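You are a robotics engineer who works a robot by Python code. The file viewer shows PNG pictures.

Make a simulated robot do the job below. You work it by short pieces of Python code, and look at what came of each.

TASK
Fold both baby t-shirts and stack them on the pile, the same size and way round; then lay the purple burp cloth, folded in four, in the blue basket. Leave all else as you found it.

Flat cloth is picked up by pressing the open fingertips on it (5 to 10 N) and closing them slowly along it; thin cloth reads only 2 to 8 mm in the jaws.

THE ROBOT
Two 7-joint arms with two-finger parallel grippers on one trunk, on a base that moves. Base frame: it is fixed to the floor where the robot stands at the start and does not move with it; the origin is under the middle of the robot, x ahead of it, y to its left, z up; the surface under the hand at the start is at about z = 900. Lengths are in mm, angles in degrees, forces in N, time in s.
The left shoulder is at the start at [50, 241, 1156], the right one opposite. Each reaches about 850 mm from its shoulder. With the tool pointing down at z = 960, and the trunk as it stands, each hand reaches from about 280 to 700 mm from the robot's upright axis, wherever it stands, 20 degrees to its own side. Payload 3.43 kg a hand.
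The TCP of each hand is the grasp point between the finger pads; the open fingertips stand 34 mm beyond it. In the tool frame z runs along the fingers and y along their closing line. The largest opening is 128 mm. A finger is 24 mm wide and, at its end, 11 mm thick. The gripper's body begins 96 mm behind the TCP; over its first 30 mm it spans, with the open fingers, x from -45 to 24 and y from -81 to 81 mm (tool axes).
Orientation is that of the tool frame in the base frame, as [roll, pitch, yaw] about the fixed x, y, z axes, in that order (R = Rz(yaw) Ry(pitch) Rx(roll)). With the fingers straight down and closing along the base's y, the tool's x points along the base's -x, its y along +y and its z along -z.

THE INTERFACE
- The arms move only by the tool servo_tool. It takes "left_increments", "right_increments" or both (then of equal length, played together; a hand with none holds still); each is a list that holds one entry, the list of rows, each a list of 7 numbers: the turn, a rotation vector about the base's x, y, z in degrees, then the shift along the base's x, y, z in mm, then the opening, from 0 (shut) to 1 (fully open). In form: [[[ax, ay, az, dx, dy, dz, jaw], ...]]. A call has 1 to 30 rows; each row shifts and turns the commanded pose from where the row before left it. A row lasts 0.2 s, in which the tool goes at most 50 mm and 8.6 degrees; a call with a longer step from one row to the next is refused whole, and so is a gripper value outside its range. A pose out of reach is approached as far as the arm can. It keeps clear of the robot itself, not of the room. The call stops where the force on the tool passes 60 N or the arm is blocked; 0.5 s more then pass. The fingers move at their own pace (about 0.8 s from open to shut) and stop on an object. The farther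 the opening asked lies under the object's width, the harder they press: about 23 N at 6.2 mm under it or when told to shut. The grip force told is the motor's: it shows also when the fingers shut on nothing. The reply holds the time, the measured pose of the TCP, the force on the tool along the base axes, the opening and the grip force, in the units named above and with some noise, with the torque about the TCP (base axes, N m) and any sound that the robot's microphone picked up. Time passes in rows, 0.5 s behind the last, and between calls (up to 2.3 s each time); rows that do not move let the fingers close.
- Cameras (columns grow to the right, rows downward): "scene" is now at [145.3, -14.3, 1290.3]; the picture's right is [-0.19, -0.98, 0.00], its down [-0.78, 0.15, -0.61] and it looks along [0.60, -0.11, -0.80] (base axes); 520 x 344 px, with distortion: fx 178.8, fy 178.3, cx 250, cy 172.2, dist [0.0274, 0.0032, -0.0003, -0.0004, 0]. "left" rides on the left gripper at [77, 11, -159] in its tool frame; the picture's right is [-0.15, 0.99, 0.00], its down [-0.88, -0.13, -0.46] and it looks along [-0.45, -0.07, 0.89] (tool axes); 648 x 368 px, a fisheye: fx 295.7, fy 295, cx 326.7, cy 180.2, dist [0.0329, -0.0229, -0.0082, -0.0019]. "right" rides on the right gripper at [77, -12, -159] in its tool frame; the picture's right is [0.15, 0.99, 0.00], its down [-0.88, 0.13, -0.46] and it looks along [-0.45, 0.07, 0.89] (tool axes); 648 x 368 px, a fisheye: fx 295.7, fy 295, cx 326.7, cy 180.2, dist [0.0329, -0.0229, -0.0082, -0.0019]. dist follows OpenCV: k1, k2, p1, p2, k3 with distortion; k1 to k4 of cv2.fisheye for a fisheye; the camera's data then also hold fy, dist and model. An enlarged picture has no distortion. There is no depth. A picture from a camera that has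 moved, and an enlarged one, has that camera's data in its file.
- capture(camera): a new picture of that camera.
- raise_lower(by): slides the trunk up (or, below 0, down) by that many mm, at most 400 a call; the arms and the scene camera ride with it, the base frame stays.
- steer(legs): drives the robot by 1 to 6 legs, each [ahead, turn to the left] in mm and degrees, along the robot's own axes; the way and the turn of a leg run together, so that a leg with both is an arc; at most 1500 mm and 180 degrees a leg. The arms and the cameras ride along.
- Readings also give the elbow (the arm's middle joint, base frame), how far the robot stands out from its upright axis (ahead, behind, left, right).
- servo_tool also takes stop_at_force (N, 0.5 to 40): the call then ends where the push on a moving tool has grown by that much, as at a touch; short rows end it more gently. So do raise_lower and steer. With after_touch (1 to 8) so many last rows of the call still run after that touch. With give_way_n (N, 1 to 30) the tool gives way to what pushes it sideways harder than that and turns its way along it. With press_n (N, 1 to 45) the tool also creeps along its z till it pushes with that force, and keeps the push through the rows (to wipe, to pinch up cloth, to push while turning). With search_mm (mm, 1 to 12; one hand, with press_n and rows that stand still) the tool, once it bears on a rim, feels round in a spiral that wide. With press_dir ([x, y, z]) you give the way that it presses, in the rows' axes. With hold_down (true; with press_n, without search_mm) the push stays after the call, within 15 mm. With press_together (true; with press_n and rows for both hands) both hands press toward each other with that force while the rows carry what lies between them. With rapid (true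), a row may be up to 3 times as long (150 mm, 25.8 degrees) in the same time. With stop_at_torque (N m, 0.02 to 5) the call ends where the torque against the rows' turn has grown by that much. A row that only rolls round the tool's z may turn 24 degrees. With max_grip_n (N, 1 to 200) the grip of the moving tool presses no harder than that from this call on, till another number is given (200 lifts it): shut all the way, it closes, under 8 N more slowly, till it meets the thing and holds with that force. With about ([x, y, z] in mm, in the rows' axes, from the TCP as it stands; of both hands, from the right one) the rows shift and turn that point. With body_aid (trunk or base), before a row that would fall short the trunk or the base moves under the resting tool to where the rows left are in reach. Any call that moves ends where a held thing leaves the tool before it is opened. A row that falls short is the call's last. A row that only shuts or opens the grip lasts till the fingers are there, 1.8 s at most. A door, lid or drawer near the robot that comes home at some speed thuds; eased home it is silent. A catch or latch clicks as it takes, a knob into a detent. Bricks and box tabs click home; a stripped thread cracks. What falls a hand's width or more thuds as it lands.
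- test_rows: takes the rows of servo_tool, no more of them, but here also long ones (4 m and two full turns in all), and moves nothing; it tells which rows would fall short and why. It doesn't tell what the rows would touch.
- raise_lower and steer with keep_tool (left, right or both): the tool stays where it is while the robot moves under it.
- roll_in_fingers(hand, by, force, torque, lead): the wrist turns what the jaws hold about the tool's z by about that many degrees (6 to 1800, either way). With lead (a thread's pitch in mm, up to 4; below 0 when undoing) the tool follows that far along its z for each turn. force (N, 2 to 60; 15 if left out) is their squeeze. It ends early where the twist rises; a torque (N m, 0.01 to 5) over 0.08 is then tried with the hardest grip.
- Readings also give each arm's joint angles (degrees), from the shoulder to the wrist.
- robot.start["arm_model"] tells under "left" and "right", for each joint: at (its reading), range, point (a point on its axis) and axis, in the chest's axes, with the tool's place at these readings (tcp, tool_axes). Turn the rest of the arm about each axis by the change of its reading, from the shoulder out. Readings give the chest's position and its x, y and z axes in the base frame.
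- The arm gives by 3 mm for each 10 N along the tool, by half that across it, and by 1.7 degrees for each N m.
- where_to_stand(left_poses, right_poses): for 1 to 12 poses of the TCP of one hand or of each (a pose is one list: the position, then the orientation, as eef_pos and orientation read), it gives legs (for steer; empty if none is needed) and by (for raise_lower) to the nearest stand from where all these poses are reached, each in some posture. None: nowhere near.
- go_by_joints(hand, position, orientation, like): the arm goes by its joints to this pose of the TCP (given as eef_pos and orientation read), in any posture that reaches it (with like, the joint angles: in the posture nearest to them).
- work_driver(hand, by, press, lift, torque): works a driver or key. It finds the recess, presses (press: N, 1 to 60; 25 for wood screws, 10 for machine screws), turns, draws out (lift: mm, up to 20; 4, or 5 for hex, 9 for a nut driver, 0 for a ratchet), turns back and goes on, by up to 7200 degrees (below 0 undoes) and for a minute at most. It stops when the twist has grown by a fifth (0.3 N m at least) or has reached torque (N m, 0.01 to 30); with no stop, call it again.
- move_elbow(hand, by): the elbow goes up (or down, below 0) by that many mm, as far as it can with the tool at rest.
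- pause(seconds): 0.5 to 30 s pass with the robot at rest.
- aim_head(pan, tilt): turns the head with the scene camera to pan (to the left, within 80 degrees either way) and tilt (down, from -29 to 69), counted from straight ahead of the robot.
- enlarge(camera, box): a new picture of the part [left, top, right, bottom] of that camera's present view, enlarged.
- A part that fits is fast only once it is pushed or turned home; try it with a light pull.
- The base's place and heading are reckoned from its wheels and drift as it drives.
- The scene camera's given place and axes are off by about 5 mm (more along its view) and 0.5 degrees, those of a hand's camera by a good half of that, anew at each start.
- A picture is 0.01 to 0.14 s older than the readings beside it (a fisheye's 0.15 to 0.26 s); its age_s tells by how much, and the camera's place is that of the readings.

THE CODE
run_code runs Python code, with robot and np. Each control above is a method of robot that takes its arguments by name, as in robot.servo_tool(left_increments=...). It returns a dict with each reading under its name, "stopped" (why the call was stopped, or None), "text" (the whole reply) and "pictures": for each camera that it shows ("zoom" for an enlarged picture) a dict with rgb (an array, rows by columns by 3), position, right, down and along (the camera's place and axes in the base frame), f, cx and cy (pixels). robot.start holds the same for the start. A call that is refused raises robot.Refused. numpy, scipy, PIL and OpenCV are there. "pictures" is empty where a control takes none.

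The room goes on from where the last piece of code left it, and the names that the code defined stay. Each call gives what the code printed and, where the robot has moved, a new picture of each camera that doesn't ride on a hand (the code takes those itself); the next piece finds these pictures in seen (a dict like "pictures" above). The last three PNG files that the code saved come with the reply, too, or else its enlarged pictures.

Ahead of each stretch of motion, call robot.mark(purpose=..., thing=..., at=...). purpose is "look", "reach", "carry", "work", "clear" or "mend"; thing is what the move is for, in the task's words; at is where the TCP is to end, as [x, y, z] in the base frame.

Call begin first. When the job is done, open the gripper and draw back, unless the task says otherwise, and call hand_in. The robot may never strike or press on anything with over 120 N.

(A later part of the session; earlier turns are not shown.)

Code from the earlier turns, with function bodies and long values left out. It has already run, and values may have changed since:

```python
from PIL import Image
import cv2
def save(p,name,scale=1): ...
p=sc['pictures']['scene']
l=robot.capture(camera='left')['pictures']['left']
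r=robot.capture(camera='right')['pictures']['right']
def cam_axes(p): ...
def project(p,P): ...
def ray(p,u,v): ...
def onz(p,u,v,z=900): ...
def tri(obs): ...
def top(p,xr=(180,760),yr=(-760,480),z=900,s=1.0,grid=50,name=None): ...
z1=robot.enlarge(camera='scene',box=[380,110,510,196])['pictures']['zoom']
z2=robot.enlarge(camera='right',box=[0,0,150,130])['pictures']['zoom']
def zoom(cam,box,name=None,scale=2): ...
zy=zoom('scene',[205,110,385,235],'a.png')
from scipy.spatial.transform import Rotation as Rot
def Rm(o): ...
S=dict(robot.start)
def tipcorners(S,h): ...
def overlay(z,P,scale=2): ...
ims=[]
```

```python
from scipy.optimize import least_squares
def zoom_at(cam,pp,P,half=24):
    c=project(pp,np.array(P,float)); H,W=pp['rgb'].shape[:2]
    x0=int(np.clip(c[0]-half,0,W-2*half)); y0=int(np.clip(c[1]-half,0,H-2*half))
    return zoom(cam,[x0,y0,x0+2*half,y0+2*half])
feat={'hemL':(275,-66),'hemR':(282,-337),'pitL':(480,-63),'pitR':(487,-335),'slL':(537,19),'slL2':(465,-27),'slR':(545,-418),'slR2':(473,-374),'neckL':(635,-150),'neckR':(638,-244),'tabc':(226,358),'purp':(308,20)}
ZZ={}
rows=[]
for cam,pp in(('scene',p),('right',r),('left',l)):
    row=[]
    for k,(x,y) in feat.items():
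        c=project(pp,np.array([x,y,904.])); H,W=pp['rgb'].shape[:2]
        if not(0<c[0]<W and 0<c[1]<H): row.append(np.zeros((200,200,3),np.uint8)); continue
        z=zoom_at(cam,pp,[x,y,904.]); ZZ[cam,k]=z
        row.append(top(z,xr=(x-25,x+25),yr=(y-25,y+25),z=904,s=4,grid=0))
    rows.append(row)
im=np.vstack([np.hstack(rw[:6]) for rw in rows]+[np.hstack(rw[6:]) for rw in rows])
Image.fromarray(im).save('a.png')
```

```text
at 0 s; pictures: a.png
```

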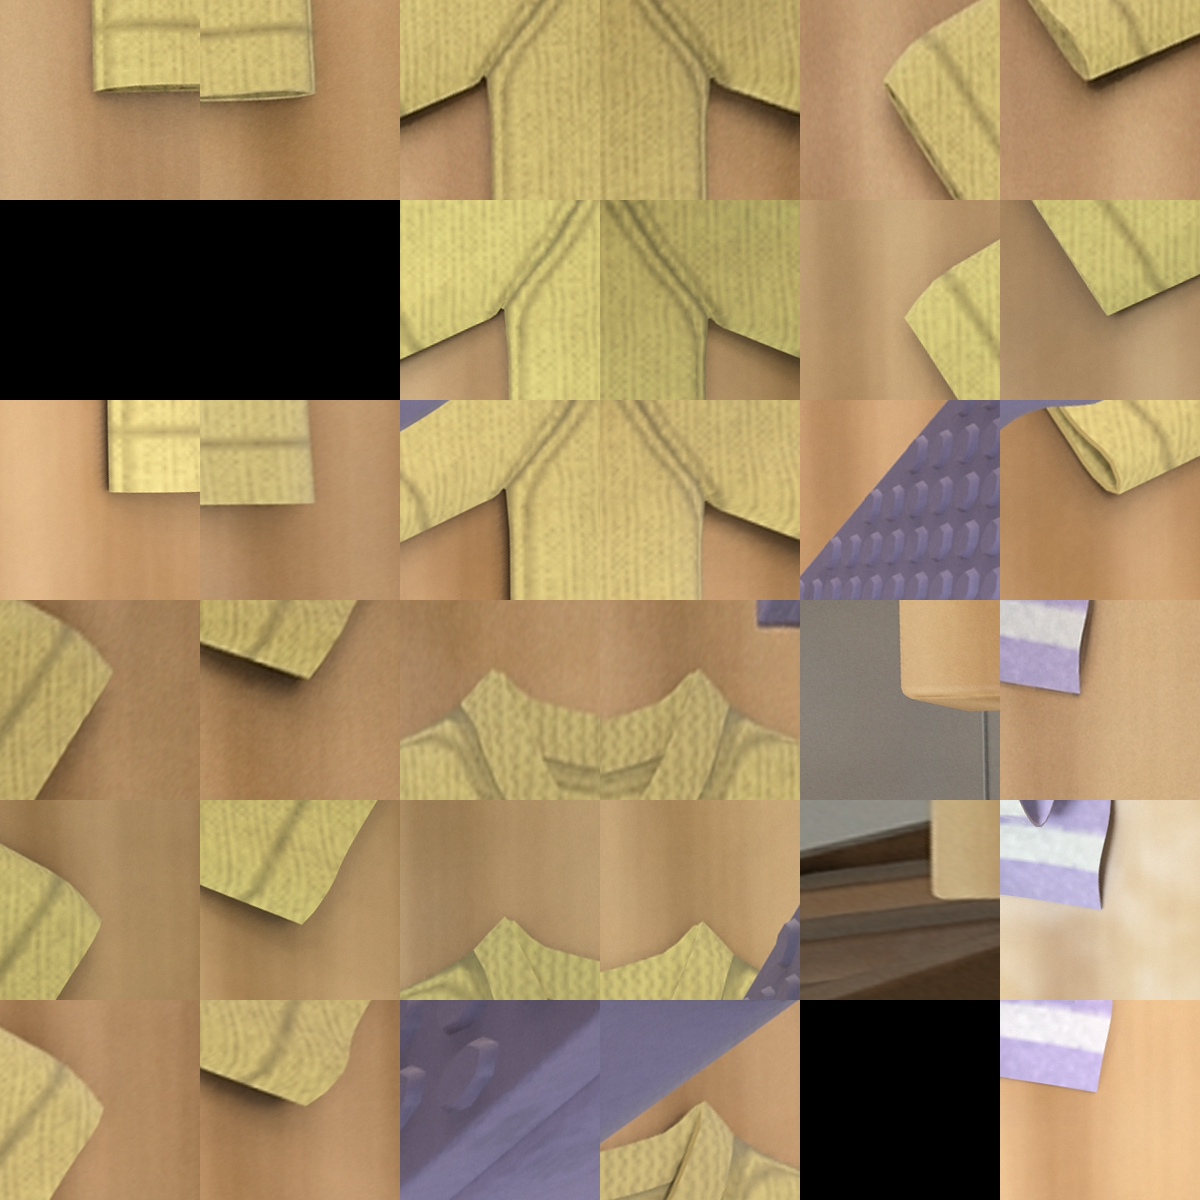

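```python
names=list(feat)
px={'scene':[(94,92),(314,95),(485,77),(711,78),(884,80),(1088,80),(112,670),(306,679),(494,669),(698,669),(903,693),(1080,694)],
'right':[None,None,(502,309),(709,318),(905,318),(1108,315),(101,922),(302,924),(505,917),(703,921),(933,897),(1102,908)],
'left':[(110,492),(315,502),(505,489),(705,501),None,(1116,494),(103,1109),(306,1105),None,(704,1101),None,(1098,1092)]}
base={'scene':p,'right':r,'left':l}
obs=[]
for cam in px:
    for i,q in enumerate(px[cam]):
        if q is None: continue
        x,y=feat[names[i]]; u,v=q[0]%200,q[1]%200
        P=np.array([x+25-v/4,y+25-u/4,904.]); d=(P-base[cam]['position']); d=cam_axes(base[cam])@d
        obs.append((cam,i,d/np.linalg.norm(d)))
# finger obs: (cam,hand,sx,sy,du,dv,f)
fo=[('scene','right',1,1,163-196,182-196,1296),('scene','right',1,-1,492-506,179-199,1298),('scene','right',-1,-1,464-478,128-147,1298),('scene','left',1,-1,765-810,201-212,1302),
('right','right',1,1,47,-29,2417),('right','right',-1,1,47,-31,2417),('right','right',1,-1,1,-34,2417),('right','right',-1,-1,5,-32,2417),
('left','left',1,1,28,14,2417),('left','left',-1,1,27,10,2417),('left','left',1,-1,-9,23,2417),('left','left',-1,-1,-11,20,2417)]
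cams=['scene','right','left']
def corr(pp,c):
    q=dict(pp); A=cam_axes(pp); q['position']=np.array(pp['position'])+c[:3]@A
    A2=Rot.from_rotvec(np.radians(c[3:])).as_matrix().T@A
    q['right'],q['down'],q['along']=A2; return q
def res(x):
    C={k:corr(base[k],x[6*i:6*i+6]) for i,k in enumerate(cams)}
    dl,dz=x[18:20]; pts=x[20:].reshape(-1,3); out=[]
    for cam,i,d in obs:
        v=cam_axes(C[cam])@(pts[i]-C[cam]['position']); out+=list(np.cross(v,d)/0.6)
    for cam,h,sx,sy,du,dv,f in fo:
        R=Rm(S[h+'_orientation']); T=np.array(S[h+'_eef_pos'])
        P0=T+R@[sx*12,sy*64,34]; P1=T+R@[sx*12,sy*(64+dl),34+dz]
        a=cam_axes(base[cam])@(P0-base[cam]['position']); o=a[:2]/a[2]+np.array([du,dv])/f
        b=cam_axes(C[cam])@(P1-C[cam]['position']); out+=list((b[:2]/b[2]-o)*b[2]/(1.0 if cam=='scene' else 0.4))
    out+=list(x[0:3]/[4,4,6])+list(x[3:6]/0.5)+list(x[6:9]/2.5)+list(x[9:12]/0.3)+list(x[12:15]/2.5)+list(x[15:18]/0.3)+[dl/3,dz/1]
    out+=list((pts[:10,2]-pts[:10,2].mean())/2)+[(pts[10,2]-pts[:10,2].mean()+3)/2,(pts[11,2]-pts[:10,2].mean()+1)/3,(pts[10,2]-900)/5]
    return np.array(out)
x0=np.r_[np.zeros(20),np.array([[*feat[k],904] for k in names]).ravel()]
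so=least_squares(res,x0); x=so.x
np.set_printoptions(precision=2,suppress=True,linewidth=160)
print(x[:18].reshape(3,6),x[18:20],so.cost)
for k,q in zip(names,x[20:].reshape(-1,3)): print(k,q)
CAL={k:x[6*i:6*i+6] for i,k in enumerate(cams)}
```

```text
[[ 4.8   0.77  5.42 -0.23  0.17  0.39]
 [-1.91  2.44  1.43 -0.04 -0.08  0.15]
 [-0.18 -1.75  0.43 -0.11 -0.12  0.06]] [ 1.39 -0.32] 8.719381112651531
hemL [275.58 -69.09 903.22]
hemR [ 279.49 -341.11  903.65]
pitL [481.4  -65.31 903.28]
pitR [ 485.66 -339.84  902.57]
slL [536.07  15.49 904.28]
slL2 [464.62 -30.77 904.83]
slR [ 541.16 -419.49  904.75]
slR2 [ 469.52 -375.43  904.66]
neckL [ 634.17 -153.83  903.54]
neckR [ 636.7  -247.55  903.03]
tabc [230.56 351.6  901.03]
purp [309.09  19.1  901.43]
at 0 s; pictures: none, as the robot has not moved
```

```python
def C(pp,cam): return corr(pp,CAL[cam])
def cap(cam): return C(robot.capture(camera=cam)['pictures'][cam],cam)
def zm(cam,box,name=None,scale=2): return C(zoom(cam,box,name,scale),cam)
Z1,Z2=C(z1,'scene'),C(z2,'right')
for n,a,b in [('neckL',(231,164),(487,1198)),('neckR',(424,137),(302,1176)),('shR',(568,155),(168,1108)),('foldL',(574,541),(310,730)),('fold2L',(497,595),(409,748)),('hem2',(143,272),(601,1160)),('shL',(211,218),(523,1152))]:
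    print(n,tri([(Z1,a[0]/2,a[1]/2),(Z2,b[0]/2,b[1]/2)]))
top(Z1,xr=(250,520),yr=(-700,-440),z=948,s=3,name='a.png',grid=20);
zb1=zm('scene',[335,70,445,140],'b.png'); zb2=zm('right',[5,125,125,255],'c.png',1.5)
w=robot.where_to_stand(left_poses=[[465,-500,990,180,0,90],[295,-500,990,180,0,90]],right_poses=[[465,-622,990,180,0,90],[295,-622,990,180,0,90]])
print(w['text'] if w else w)
```

```text
neckL (array([ 471.34, -541.82,  933.55]), [0.2376159449126351, 0.23761594491250043])
neckR (array([ 474.41, -629.53,  929.76]), [0.11630742275876034, 0.11630742275856733])
shR (array([ 448.76, -660.39,  936.96]), [0.05098720156027402, 0.05098720155990547])
foldL (array([ 302.06, -521.99,  935.28]), [0.1545382353128947, 0.15453823531277353])
fold2L (array([ 298.73, -512.78,  914.34]), [0.3353928718064382, 0.3353928718063672])
hem2 (array([ 453.31, -515.25,  901.89]), [0.24117105326903068, 0.24117105326896682])
shL (array([ 446.26, -513.33,  934.72]), [0.18022694432437855, 0.1802269443241932])
legs: [[0.0, -90.0], [450.0, 0.0], [0.0, 75.0]]
by: 0.0
at 0 s; pictures: scene, a.png, b.png, c.png
```

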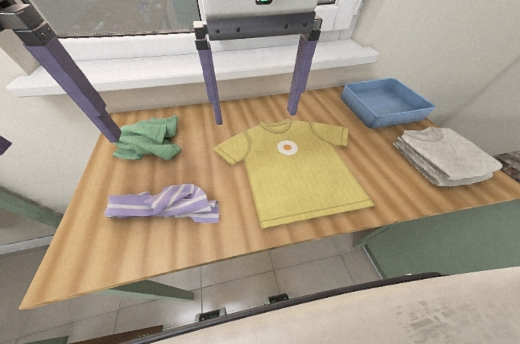

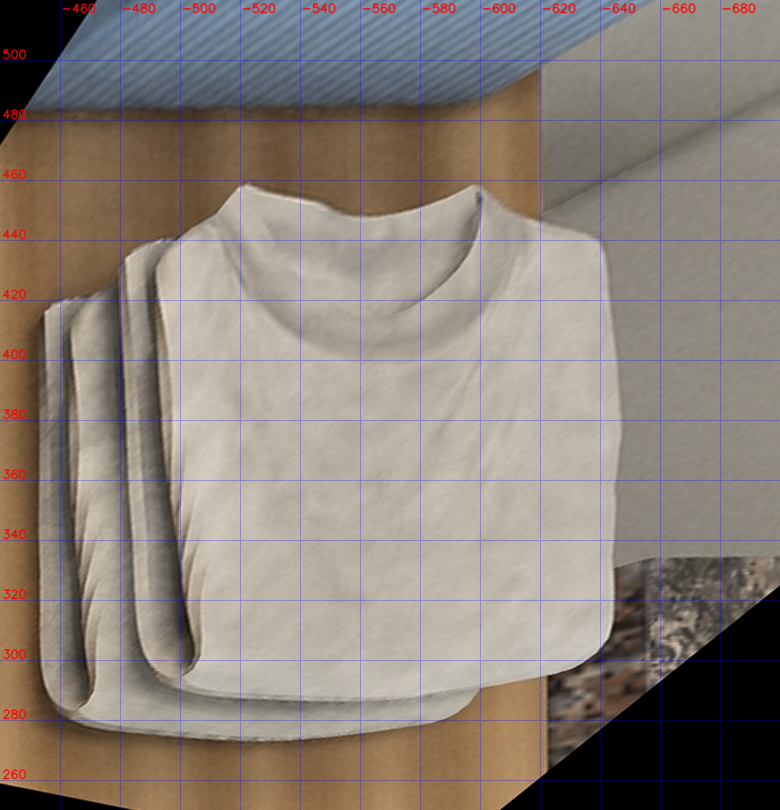

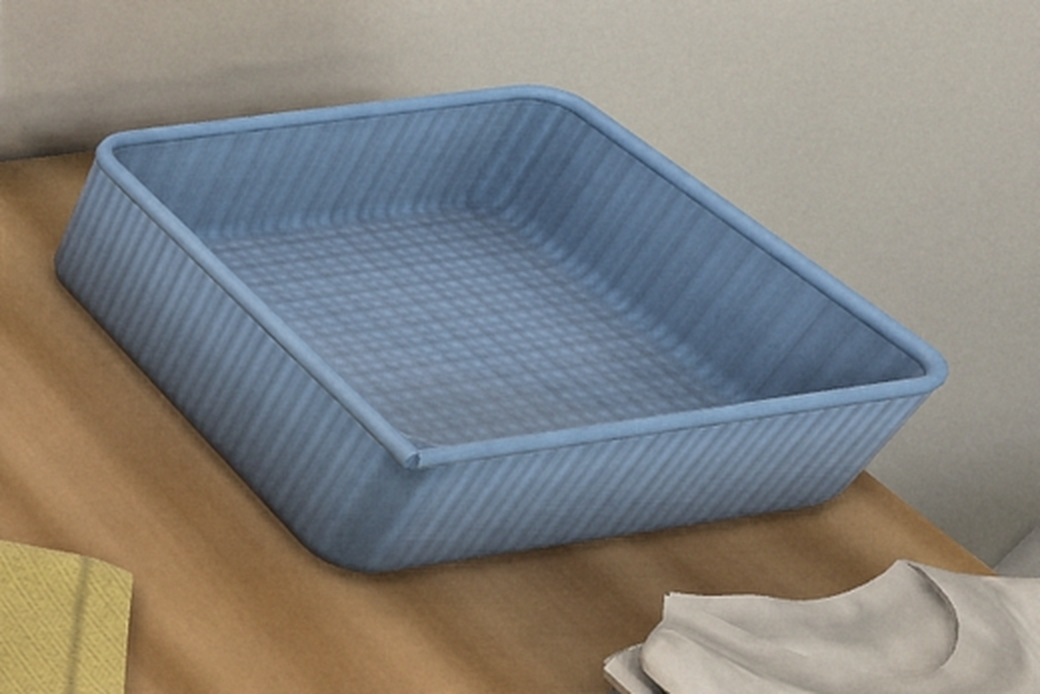

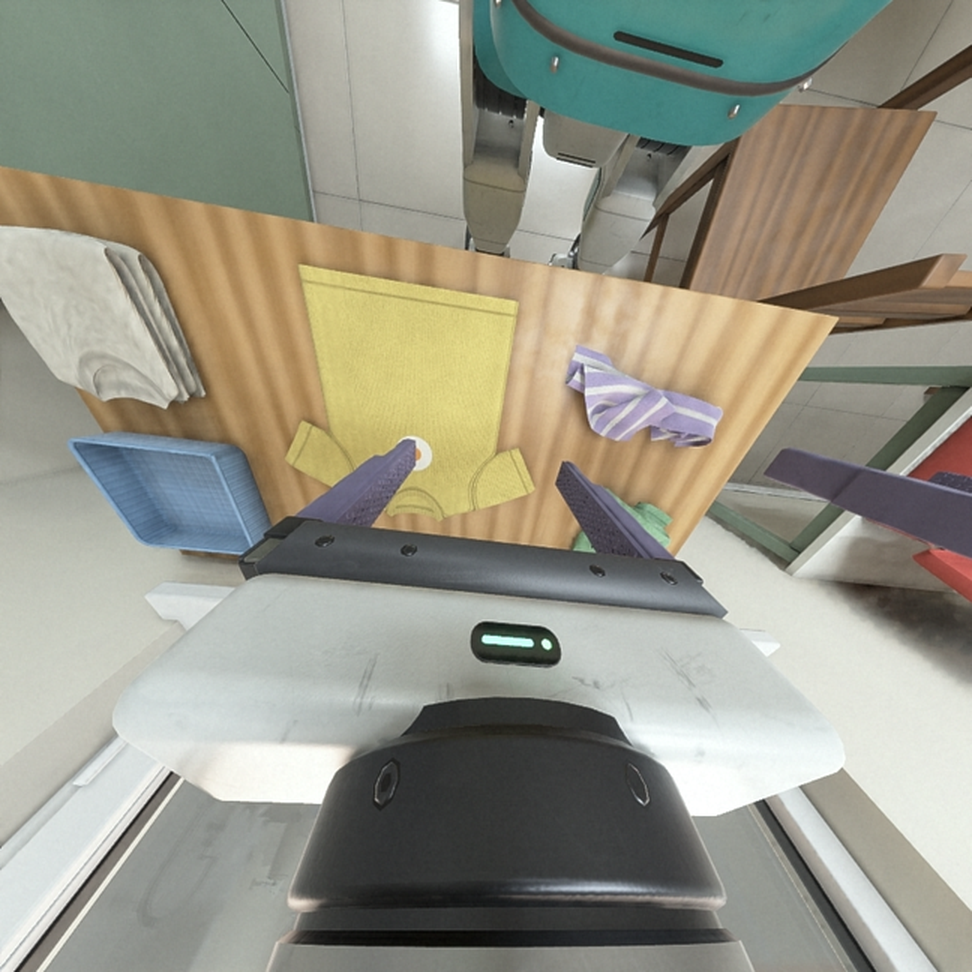

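```python
top(zb2,xr=(-500,900),yr=(-1000,700),z=0,s=0.6,grid=100,name='a.png');
print(tri([(zb1,414/2,458/2),(zb2,243/1.5,447/1.5)]), tri([(zb1,945/2,372/2),(zb2,68/1.5,441/1.5)]), tri([(zb1,545/2,88/2),(zb2,141/1.5,547/1.5)]))
top(zb1,xr=(480,900),yr=(-760,-420),z=960,s=2,name='b.png');
P0=C(p,'scene'); L0=C(l,'left'); R0=C(r,'right')
print('sill',tri([(P0,948/2.5,133/2.5),(zb2,146/1.5,597/1.5)]), 'far table', onz(P0,280/2.5,284/2.5), onz(P0,840/2.5,218/2.5))
```

```text
(array([ 494.72, -428.58,  974.75]), [14.516560939656529, 14.516560939656507]) (array([ 534.3 , -681.08,  950.  ]), [0.13502704721923145, 0.13502704721912498]) (array([ 744.91, -698.47,  941.09]), [1.6809136901741235, 1.680913690174002])
sill (array([ 758.39, -594.76, 1026.83]), [0.5979535477284461, 0.5979535477280723]) far table [781.58 349.14 900.  ] [ 797.72 -510.62  900.  ]
at 0 s; pictures: a.png, b.png
```

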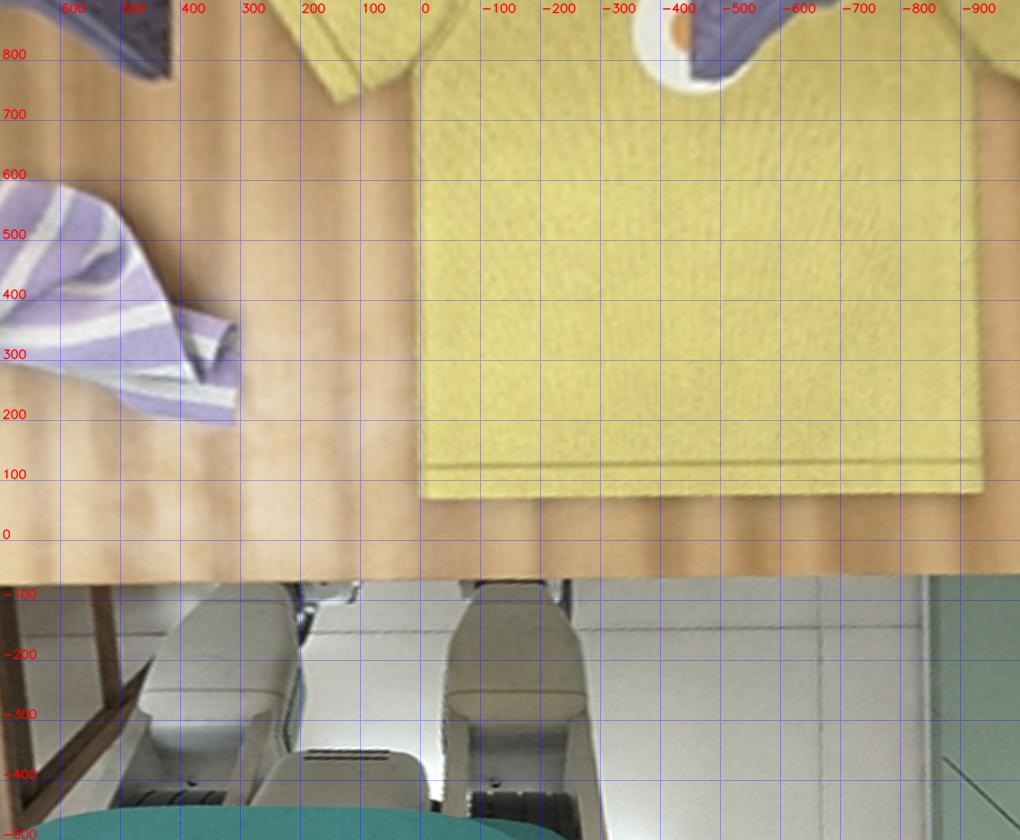

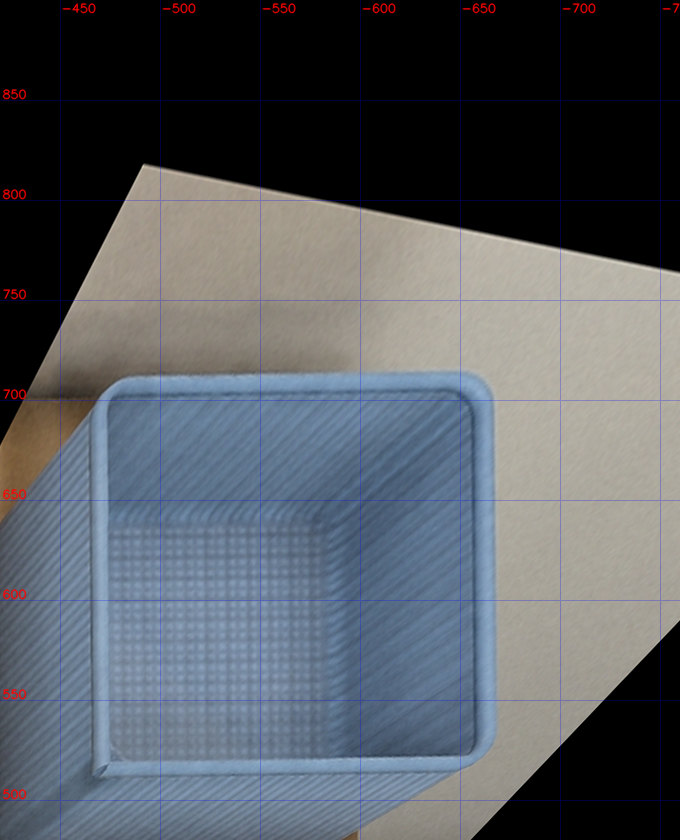

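```python
zl=zm('left',[500,0,640,130],'a.png',1.5)
print({k:(v if k!='rgb' else v.shape) for k,v in zl.items()})
for uv in[(935,112),(765,105),(690,290)]: print(uv,onz(zb2,uv[0]/1.5,uv[1]/1.5,450))
zl2=zm('left',[5,125,125,255],'b.png',1.5)
```

```text
{'position': array([ 308.33,  218.22, 1292.22]), 'right': array([ 0.15,  0.99, -0.  ]), 'down': array([ 0.88, -0.13,  0.46]), 'along': array([ 0.45, -0.07, -0.89]), 'f': 332.0, 'cx': -64.2, 'cy': 711.9, 'age_s': 0.218, 'rgb': (648, 648, 3)}
(935, 112) [-281.67  804.18  450.  ]
(765, 105) [-236.91  428.26  450.  ]
(690, 290) [ 78.81 439.27 450.  ]
at 0 s; pictures: a.png, b.png
```

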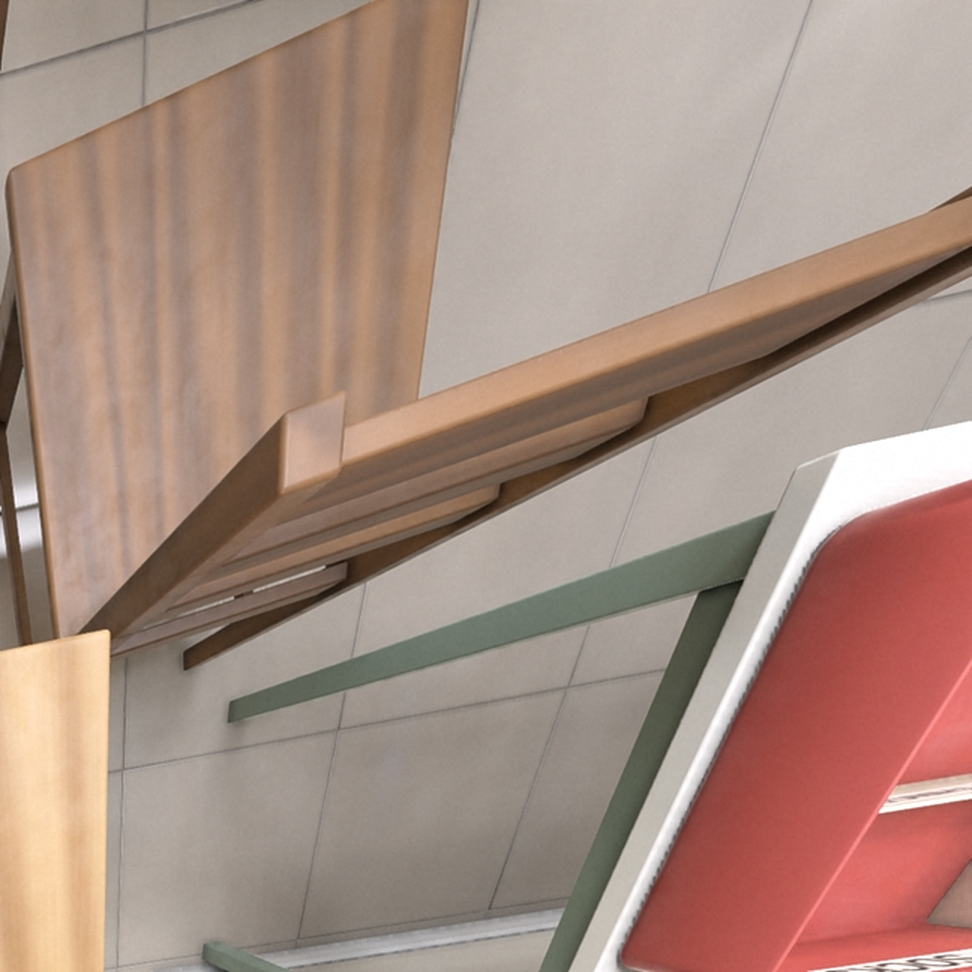

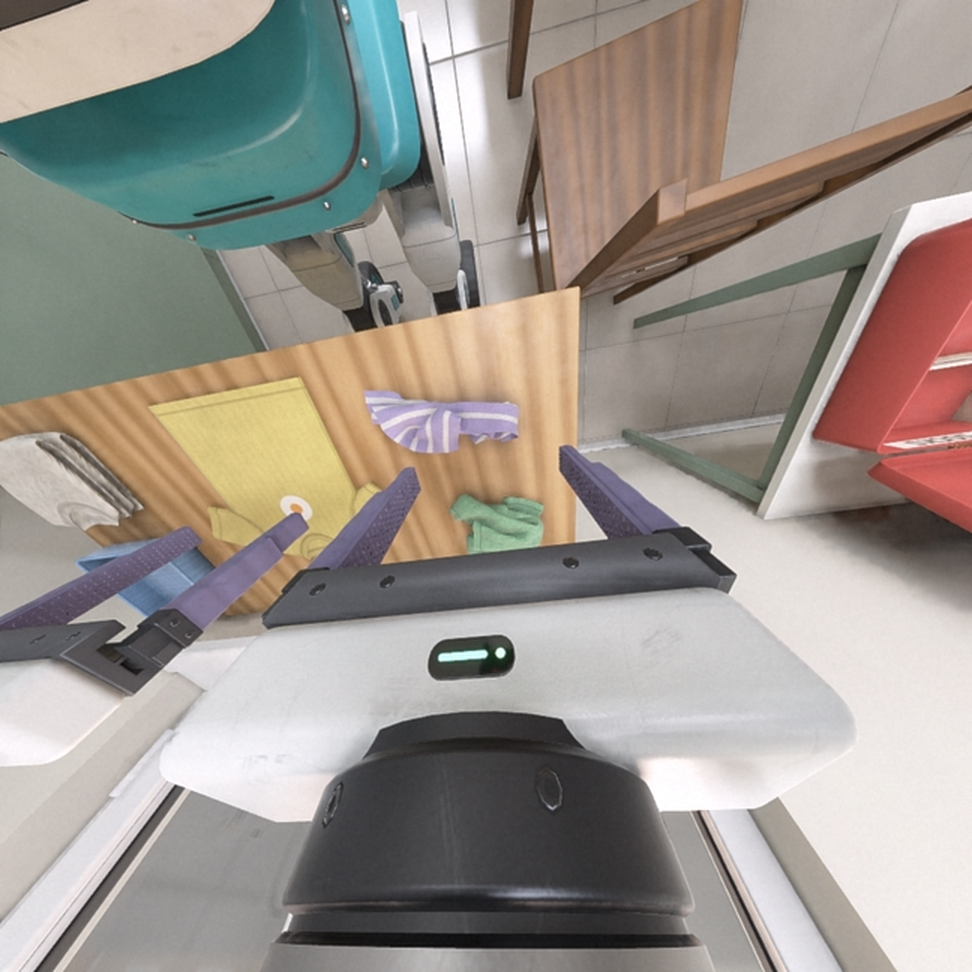

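```python
print(tri([(zb2,555/1.5,64/1.5),(zl2,191/1.5,238/1.5)]),tri([(zb2,734/1.5,110/1.5),(zl2,328/1.5,205/1.5)]),tri([(zb2,806/1.5,84/1.5),(zl2,364/1.5,161/1.5)]))
AM=robot.start['arm_model']
def fk(h,q):
    m=AM[h]; R=np.eye(3); t=np.zeros(3); pts=[]
    for i in range(7):
        a=np.array(m['axis'][i]); a=a/np.linalg.norm(a); pt=np.array(m['point'][i])
        pts.append(R@pt+t)
        Ri=Rot.from_rotvec(a*np.radians(q[i]-m['at'][i])).as_matrix()
        t=t+R@(pt-Ri@pt); R=R@Ri
    return R@np.array(m['tcp'])+t, R@np.array(m['tool_axes']).T, np.array(pts)
def ik(h,pos,R,q0,w=0.02):
    rg=np.array(AM[h]['range']); q0=np.clip(q0,rg[:,0]+2.1,rg[:,1]-2.1)
    def f(q):
        a,b,_=fk(h,q); return np.r_[a-pos,Rot.from_matrix(b@R.T).as_rotvec()*200,(q-q0)*w]
    s=least_squares(f,q0,bounds=(rg[:,0]+2,rg[:,1]-2)); return s.x,np.linalg.norm(s.fun[:6])
def tool(yaw,tilt=(0,0)):
    # yaw: heading of tool x (camera side); tilt: direction (dx,dy) in degrees that the fingers point toward
    R=Rm([180,0,yaw]); v=np.radians([tilt[1],-tilt[0],0]); return Rot.from_rotvec(v).as_matrix()@R
qL,qR=np.array(AM['left']['at']),np.array(AM['right']['at'])
def chk(h,tip,R,q0,lab=''):
    pos=np.array(tip,float)-R[:,2]*34-[0,0,1156]; q,e=ik(h,pos,R,q0); print(lab,h,tip,np.round(q),round(e,1)); return q
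for yaw in(90,-90,180):
  print('yaw',yaw)
  for tip in([600,-20,902],[295,-70,902],[295,-20,902],[470,-20,902]):
    chk('right',tip,tool(yaw),qR)
for tip in([600,200,902],[295,140,902],[295,90,902]): chk('left',tip,tool(90),qL)
print('flipped right'); qF=qR.copy(); qF[4]+=180; qF[5]*=-1; qF[6]+=180
for yaw in(90,-90,180):
  for tip in([600,-20,902],[295,-70,902],[400,200,902]):
    chk('right',tip,tool(yaw),qF,str(yaw))
```

```text
(array([137.4 , -76.63, 956.27]), [0.5099655637595257, 0.5099655637595794]) (array([135.6 ,  79.07, 953.9 ]), [0.2938435638529572, 0.2938435638530085]) (array([115.48, 127.93, 955.68]), [0.7292922297226516, 0.729292229722644])
yaw 90
 right [600, -20, 902] [  98.   -5. -109.   36.  -70.   85.  -51.] 0.0
 right [295, -70, 902] [ 115.   25. -110.  129.  -77.   70.    8.] 0.0
 right [295, -20, 902] [ 119.   13. -111.  122.  -72.   64.   10.] 0.0
 right [470, -20, 902] [ 109.   11. -113.   86.  -69.   74.  -22.] 0.0
yaw -90
 right [600, -20, 902] [ 117.    5. -131.   91.  -90.   47. -170.] 114.5
 right [295, -70, 902] [ 103.   27.  -98.  129.  -83.   81. -170.] 0.0
 right [295, -20, 902] [ 102.   17.  -97.  122.  -82.   81. -166.] 0.0
 right [470, -20, 902] [ 107.   14. -108.  103.  -90.   73. -170.] 66.7
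yaw 180
 right [600, -20, 902] [  96.   -5. -105.   36.  -74.   86. -141.] 0.0
 right [295, -70, 902] [ 107.   27. -102.  129.  -81.   77.  -80.] 0.0
 right [295, -20, 902] [ 107.   16. -101.  122.  -79.   76.  -77.] 0.0
 right [470, -20, 902] [ 103.   13. -104.   86.  -77.   80. -110.] 0.0
 left [600, 200, 902] [ 101.   23. -110.   59.  107.  -82.  -57.] 0.0
 left [295, 140, 902] [ 113.   41. -109.  136.   99.  -75.    1.] 0.0
 left [295, 90, 902] [ 111.   30. -106.  131.  100.  -74.    7.] 0.0
flipped right
90 right [600, -20, 902] [  98.   -5. -109.   36.  110.  -85.  129.] 0.0
90 right [295, -70, 902] [ 144.    7. -135.  129.  129.  -39.  170.] 0.0
90 right [400, 200, 902] [ 93. -21. -91.  60.  94. -87. 170.] 12.2
-90 right [600, -20, 902] [  96.   -5. -102.   36.  103.  -87.  -50.] 0.1
-90 right [295, -70, 902] [103.  27. -98. 129.  97. -81.  10.] 0.0
-90 right [400, 200, 902] [ 93. -21. -90.  60.  92. -88.  -9.] 11.7
180 right [600, -20, 902] [  96.   -5. -105.   36.  106.  -86.   39.] 0.0
180 right [295, -70, 902] [ 107.   27. -102.  129.   99.  -77.  100.] 0.0
180 right [400, 200, 902] [ 93. -21. -90.  60.  92. -88.  81.] 11.7
at 0 s; pictures: none, as the robot has not moved
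```

```python
from scipy.interpolate import PchipInterpolator, CubicHermiteSpline
def upd(res,show=True):
    for k,v in res.items():
        if k not in('pictures','text'): S[k]=v
    if show: st(res.get('stopped'))
    return res
def pose(h):
    R=Rm(S[h+'_orientation']); return np.array(S[h+'_eef_pos'])+34*R[:,2],R
def st(stopped=None):
    print('t',S['t'],'stopped',stopped,'base',S['robot x, y, heading'],'chest',S['chest position'])
    for h in('left','right'):
        print(' ',h,'tip',pose(h)[0].round(1),'ori',S[h+'_orientation'],'F',S[h+'_force'],'w',S[h+'_width'],'g',S[h+'_grasp_force'],'q',np.round(S[h+'_joint angles']).astype(int).tolist())
JAW={'left':1.0,'right':1.0}
def rows_for(h,keys,n,start=None,jaw0=None):
    # keys: (row index, tip xyz, R or None, jaw mm or None)
    p0,R0=pose(h) if start is None else start
    ts=[0];P=[p0];V=[np.zeros(3)];J=[JAW[h]*128 if jaw0 is None else jaw0]
    for t,pp,R,j in keys:
        ts.append(t);P.append(P[-1] if pp is None else np.array(pp,float));V.append(V[-1] if R is None else Rot.from_matrix(R@R0.T).as_rotvec());J.append(J[-1] if j is None else j)
    ts=np.array(ts,float); Y=np.hstack([P,V])
    if len(ts)>2:
        d=PchipInterpolator(ts,Y).derivative()(ts)
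    else: d=np.zeros_like(Y)
    d[0]=0.4*(Y[1]-Y[0])/(ts[1]-ts[0]); d[-1]=0.3*(Y[-1]-Y[-2])/(ts[-1]-ts[-2])
    sp=CubicHermiteSpline(ts,Y,d); out=[]; Rp=R0; tp=p0-34*R0[:,2]
    for i in range(1,n+1):
        y=sp(min(i,ts[-1])); R=Rot.from_rotvec(y[3:]).as_matrix()@R0; t=y[:3]-34*R[:,2]
        out.append([*np.degrees(Rot.from_matrix(R@Rp.T).as_rotvec()),*(t-tp),float(np.clip(np.interp(i,ts,J)/128,0,1))]); Rp,tp=R,t
    return [[float(v) for v in rw] for rw in out]
def plan(L=None,R=None):
    n=int(max([k[-1][0] for k in(L,R) if k])); a={}
    if L: a['left_increments']=[rows_for('left',L,n)]
    if R: a['right_increments']=[rows_for('right',R,n)]
    for k,v in a.items():
        v=np.array(v[0]); ms,mr=np.linalg.norm(v[:,3:6],axis=1).max(),np.linalg.norm(v[:,:3],axis=1).max()
        if ms>50 or mr>8.6: print('TOO FAST',k,ms,mr)
    return a
def test(L=None,R=None):
    t=robot.test_rows(**plan(L,R)); print(t['text']); return t
def move(L=None,R=None,show=True,**kw):
    a=plan(L,R); res=robot.servo_tool(**a,**kw)
    for h in JAW:
        if h+'_increments' in a: JAW[h]=a[h+'_increments'][0][-1][6]
    upd(res,show)
    extra=[ln for ln in res['text'].split('\n') if ln.split(':')[0] not in res]
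    if extra: print('  >>',extra)
    return res
robot.mark(purpose='reach',thing='yellow baby t-shirt',at=[460,-365,1110])
res=robot.steer(legs=[[0,-90],[250,0],[42,90]]); upd(res); print(res['text'])
```

```text
t 9.6 stopped None base [28.7, -284.7, -2.8] chest [26.8, -284.4, 1155.8]
  left tip [ 425.1  -97.5 1099.7] ori [-179.9, 0.0, 177.1] F [0.4, -1.3, 1.3] w 128.1 g 0.1 q [135, 46, -106, 105, 124, -98, 58]
  right tip [ 453.9 -393.  1076.3] ori [-180.0, 0.0, 177.0] F [0.8, 0.5, -1.0] w 128.1 g 0.1 q [120, 25, -94, 92, -63, 98, -112]
t: 9.6
left_eef_pos: [425.1, -97.4, 1133.7]
left_orientation: [-179.9, 0.0, 177.1]
left_force: [0.4, -1.3, 1.3]
left_moment: [0.18, 0.1, 0.08]
left_width: 128.1
left_grasp_force: 0.1
left_joint angles: [134.9, 45.5, -106.0, 105.4, 124.0, -98.3, 57.9]
left_elbow: [267.0, 153.0, 1315.0]
right_eef_pos: [453.9, -393.0, 1110.3]
right_orientation: [-180.0, 0.0, 177.0]
right_force: [0.8, 0.5, -1.0]
right_moment: [0.09, 0.31, 0.3]
right_width: 128.1
right_grasp_force: 0.1
right_joint angles: [119.7, 25.0, -94.2, 91.7, -62.9, 97.5, -112.4]
right_elbow: [311.0, -653.0, 1298.0]
trunk travel left (down, up): [-327.0, 74.0]
robot x, y, heading: [28.7, -284.7, -2.8]
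stands out: [480.0, 280.0, 520.0, 410.0]
chest position: [26.8, -284.4, 1155.8]
chest axes: [[0.9987, -0.0506, 0.0001], [0.0506, 0.9987, -0.0001], [-0.0001, 0.0001, 1.0]]
head pan, tilt: [-10.8, 52.7]
at 10 s; pictures: scene
```

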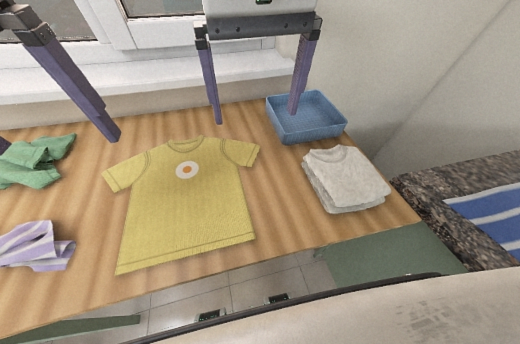

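```python
Ps=cap('scene'); Lc=cap('left'); Rc=cap('right')
top(Ps,xr=(180,820),yr=(-800,400),z=903,name='a.png')
zy=zm('scene',[95,125,275,285])
top(zy,xr=(240,700),yr=(-460,60),z=903.5,s=2,name='b.png');
top(Lc,xr=(240,700),yr=(-460,60),z=903.5,s=2,name='c.png');
```

```text
at 10 s; pictures: a.png, b.png, c.png
```

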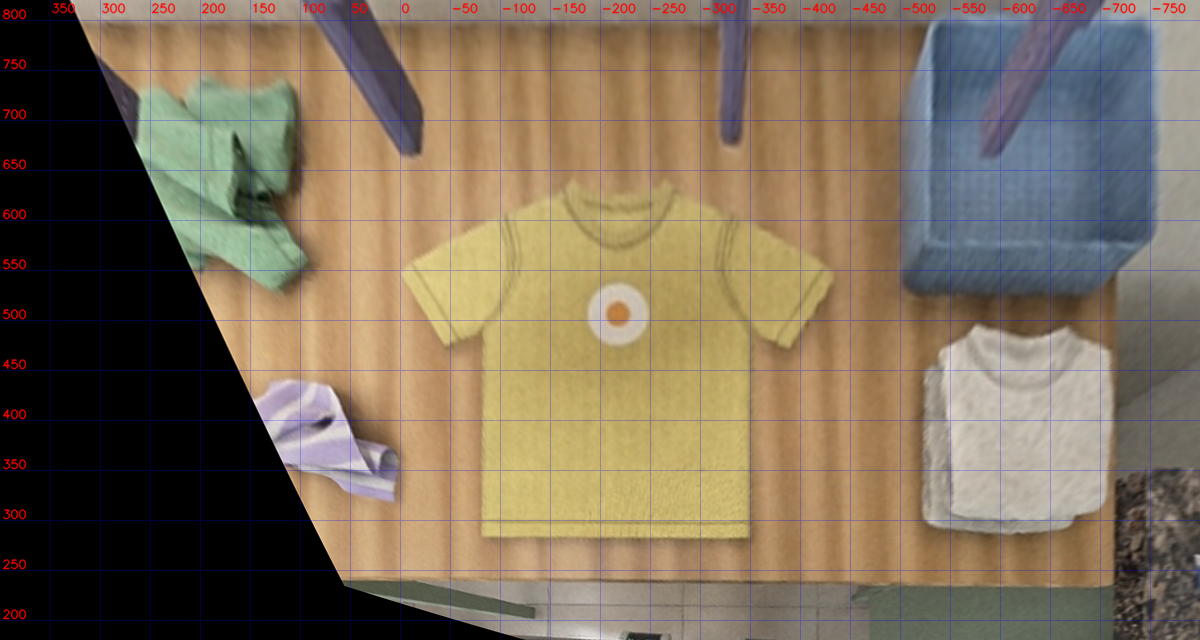

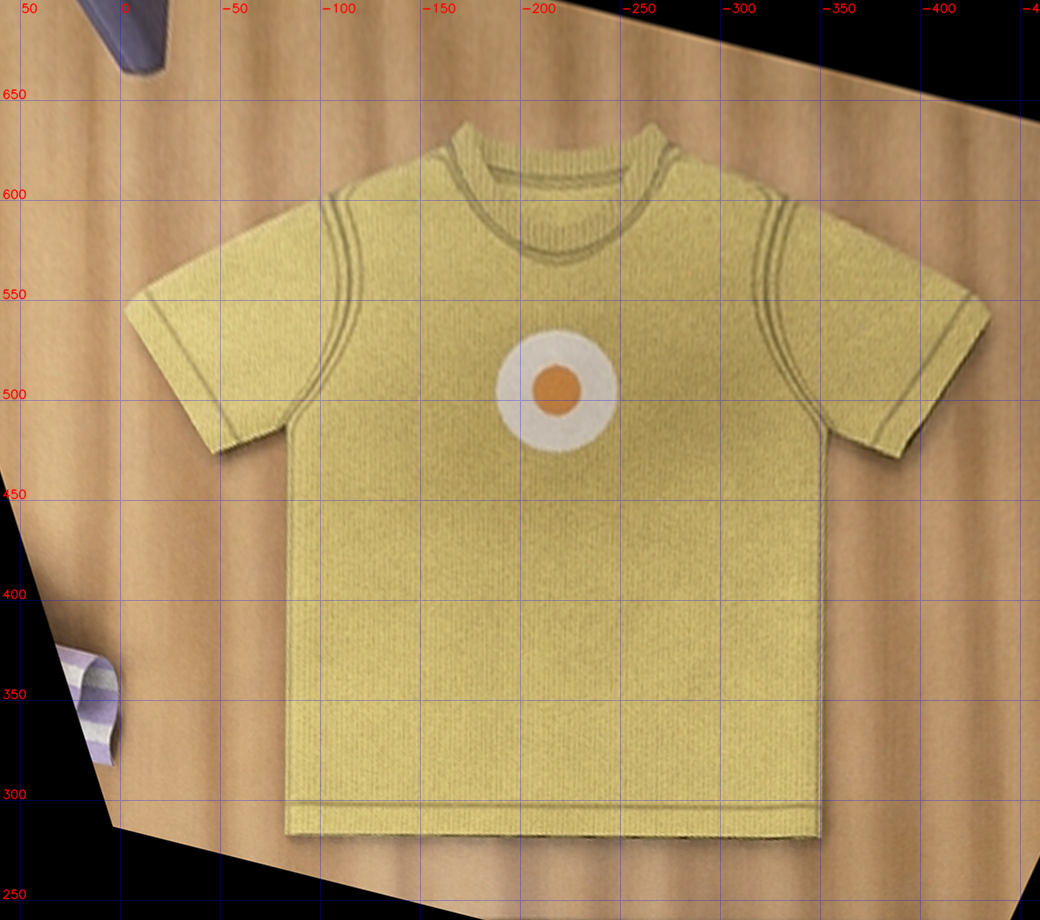

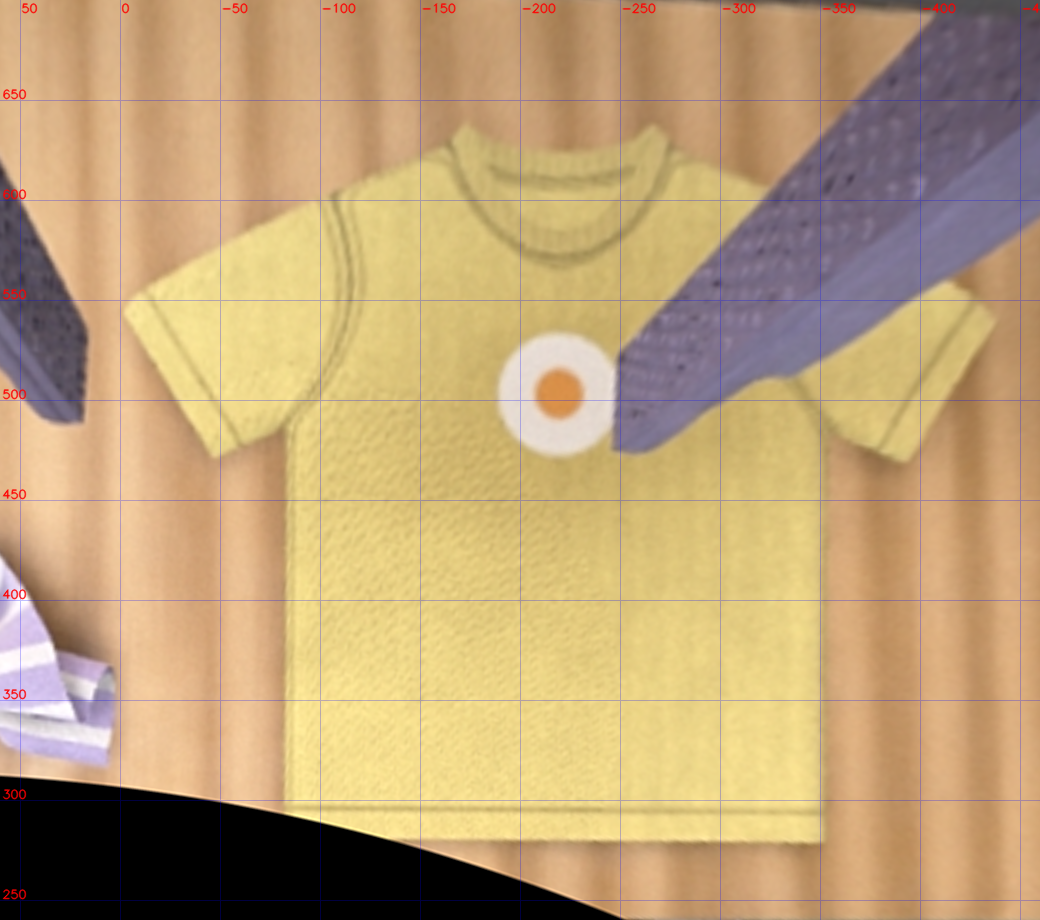

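```python
T90=tool(90)
Lk=[(10,[570,-100,960],tool(95),32),(14,[579,-100,910],T90,32)]
Rk=[(10,[570,-338,955],tool(95),32),(14,[579,-338,910],T90,32)]
t=test(Lk,Rk); print(t.keys())
```

```text
TOO FAST left_increments 25.281703023356002 10.957487482361016
TOO FAST right_increments 22.190370960468982 10.943511354309175
every row is in reach
dict_keys(['stopped', 'text', 'every row is in reach', 'pictures'])
at 10 s; pictures: scene
```

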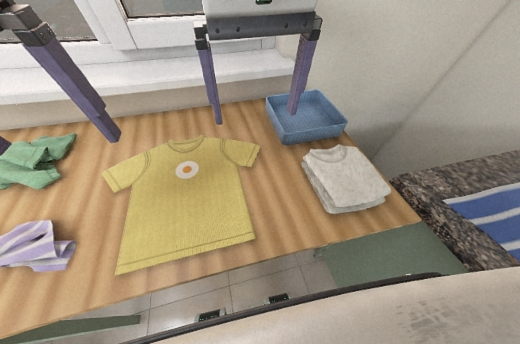

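```python
Lk=[(13,[570,-100,950],tool(97),32),(16,[579,-100,910],T90,32)]
Rk=[(13,[570,-338,950],tool(97),32),(16,[579,-338,910],T90,32)]
robot.mark(purpose='reach',thing='yellow baby t-shirt',at=[579,-100,937])
move(Lk,Rk)
def tipview(h,name=None,half=55,scale=1):
    pp=cap(h); c=project(pp,pose(h)[0]); return zm(h,[c[0]-half,c[1]-half,c[0]+half,c[1]+half],name,scale)
def both(name='a.png',half=55):
    a=tipview('left',half=half); b=tipview('right',half=half)
    Image.fromarray(np.hstack([a['rgb'],b['rgb']]).astype(np.uint8)).save(name); return a,b
both();
```

```text
t 13.3 stopped None base [28.7, -284.7, -2.8] chest [27.0, -284.6, 1156.3]
  left tip [578.6 -99.9 909.7] ori [-179.9, 0.0, 89.8] F [0.4, -0.8, 1.3] w 31.7 g 0.1 q [103, 35, -107, 80, 102, -83, -44]
  right tip [ 579.6 -337.8  909.9] ori [179.9, 0.1, 89.9] F [0.5, 0.8, 0.9] w 32.0 g 0.1 q [104, 4, -112, 60, -67, 80, -42]
at 13 s; pictures: scene, a.png
```

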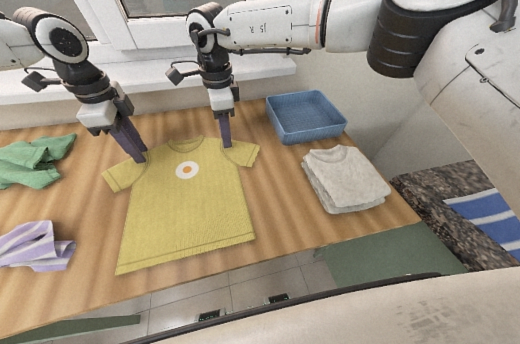

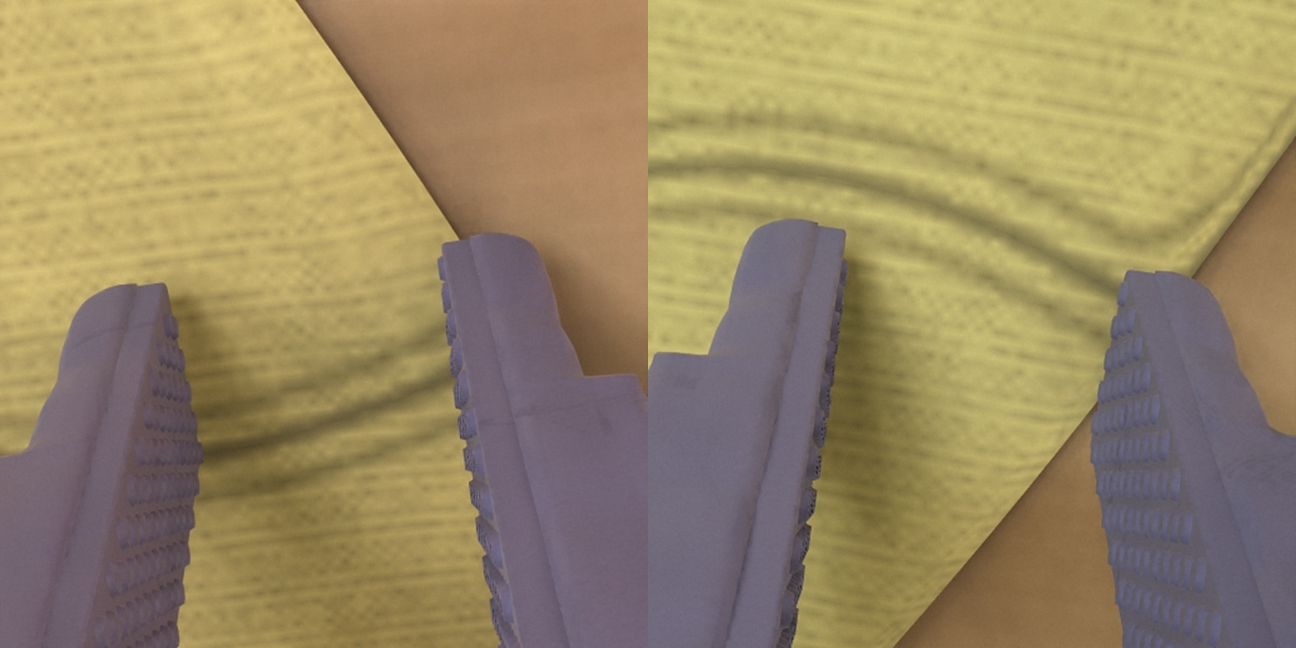

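```python
def pinch(hands,w0,press=7,dz=-4,nwait=4,nclose=6,shift=None):
    a={}
    for h in hands:
        s=(shift or {}).get(h,[0,0]); w=w0[h] if isinstance(w0,dict) else w0
        rows=[[0,0,0,s[0],s[1],dz,w/128]]+[[0,0,0,0,0,0,w/128]]*nwait+[[0,0,0,0,0,0,w/128*(1-i/nclose)] for i in range(1,nclose+1)]+[[0,0,0,0,0,0,0]]
        a[h+'_increments']=[rows]; JAW[h]=0
    res=robot.servo_tool(**a,press_n=press); upd(res)
    extra=[ln for ln in res['text'].split('\n') if ln.split(':')[0] not in S]
    if extra: print('  >>',extra)
    return res
res=pinch(['left','right'],32,shift={'left':[-2,0],'right':[-2,0]})
both(); print(res['text'])
```

```text
t 22.2 stopped None base [28.7, -284.7, -2.8] chest [25.5, -284.6, 1156.3]
  left tip [ 576.2 -100.8  903.1] ori [179.9, 0.3, 89.7] F [-2.7, -0.6, 7.0] w 5.3 g 3.2 q [102, 35, -106, 80, 102, -82, -44]
  right tip [ 576.5 -337.2  902.2] ori [179.9, 0.0, 90.1] F [-0.9, -0.5, 7.5] w 5.3 g 3.6 q [103, 4, -112, 60, -68, 79, -41]
t: 22.2
left_eef_pos: [576.1, -100.6, 937.1]
left_orientation: [179.9, 0.3, 89.7]
left_force: [-2.7, -0.6, 7.0]
left_mean force: [-2.49, -0.41, 6.46]
left_moment: [0.16, -0.27, 0.03]
left_width: 5.3
left_grasp_force: 3.2
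left_joint angles: [102.2, 35.0, -106.4, 80.5, 101.7, -82.4, -44.1]
left_elbow: [357.0, 102.0, 1207.0]
right_eef_pos: [576.4, -337.2, 936.2]
right_orientation: [179.9, 0.0, 90.1]
right_force: [-0.9, -0.5, 7.5]
right_mean force: [0.31, 0.57, 6.74]
right_moment: [0.25, 0.02, 0.14]
right_width: 5.3
right_grasp_force: 3.6
right_joint angles: [103.3, 4.2, -111.9, 60.5, -67.8, 79.1, -41.4]
right_elbow: [368.0, -547.0, 1220.0]
left joints allow a turn about the tool's z of: [130.0, -220.0]
right joints allow a turn about the tool's z of: [220.0, -130.0]
trunk travel left (down, up): [-327.0, 74.0]
robot x, y, heading: [28.7, -284.7, -2.8]
stands out: [620.0, 280.0, 470.0, 320.0]
chest position: [25.5, -284.6, 1156.3]
chest axes: [[0.9987, -0.0504, 0.0016], [0.0504, 0.9987, 0.0002], [-0.0016, -0.0001, 1.0]]
head pan, tilt: [-10.8, 52.7]
at 22 s; pictures: scene, a.png
```

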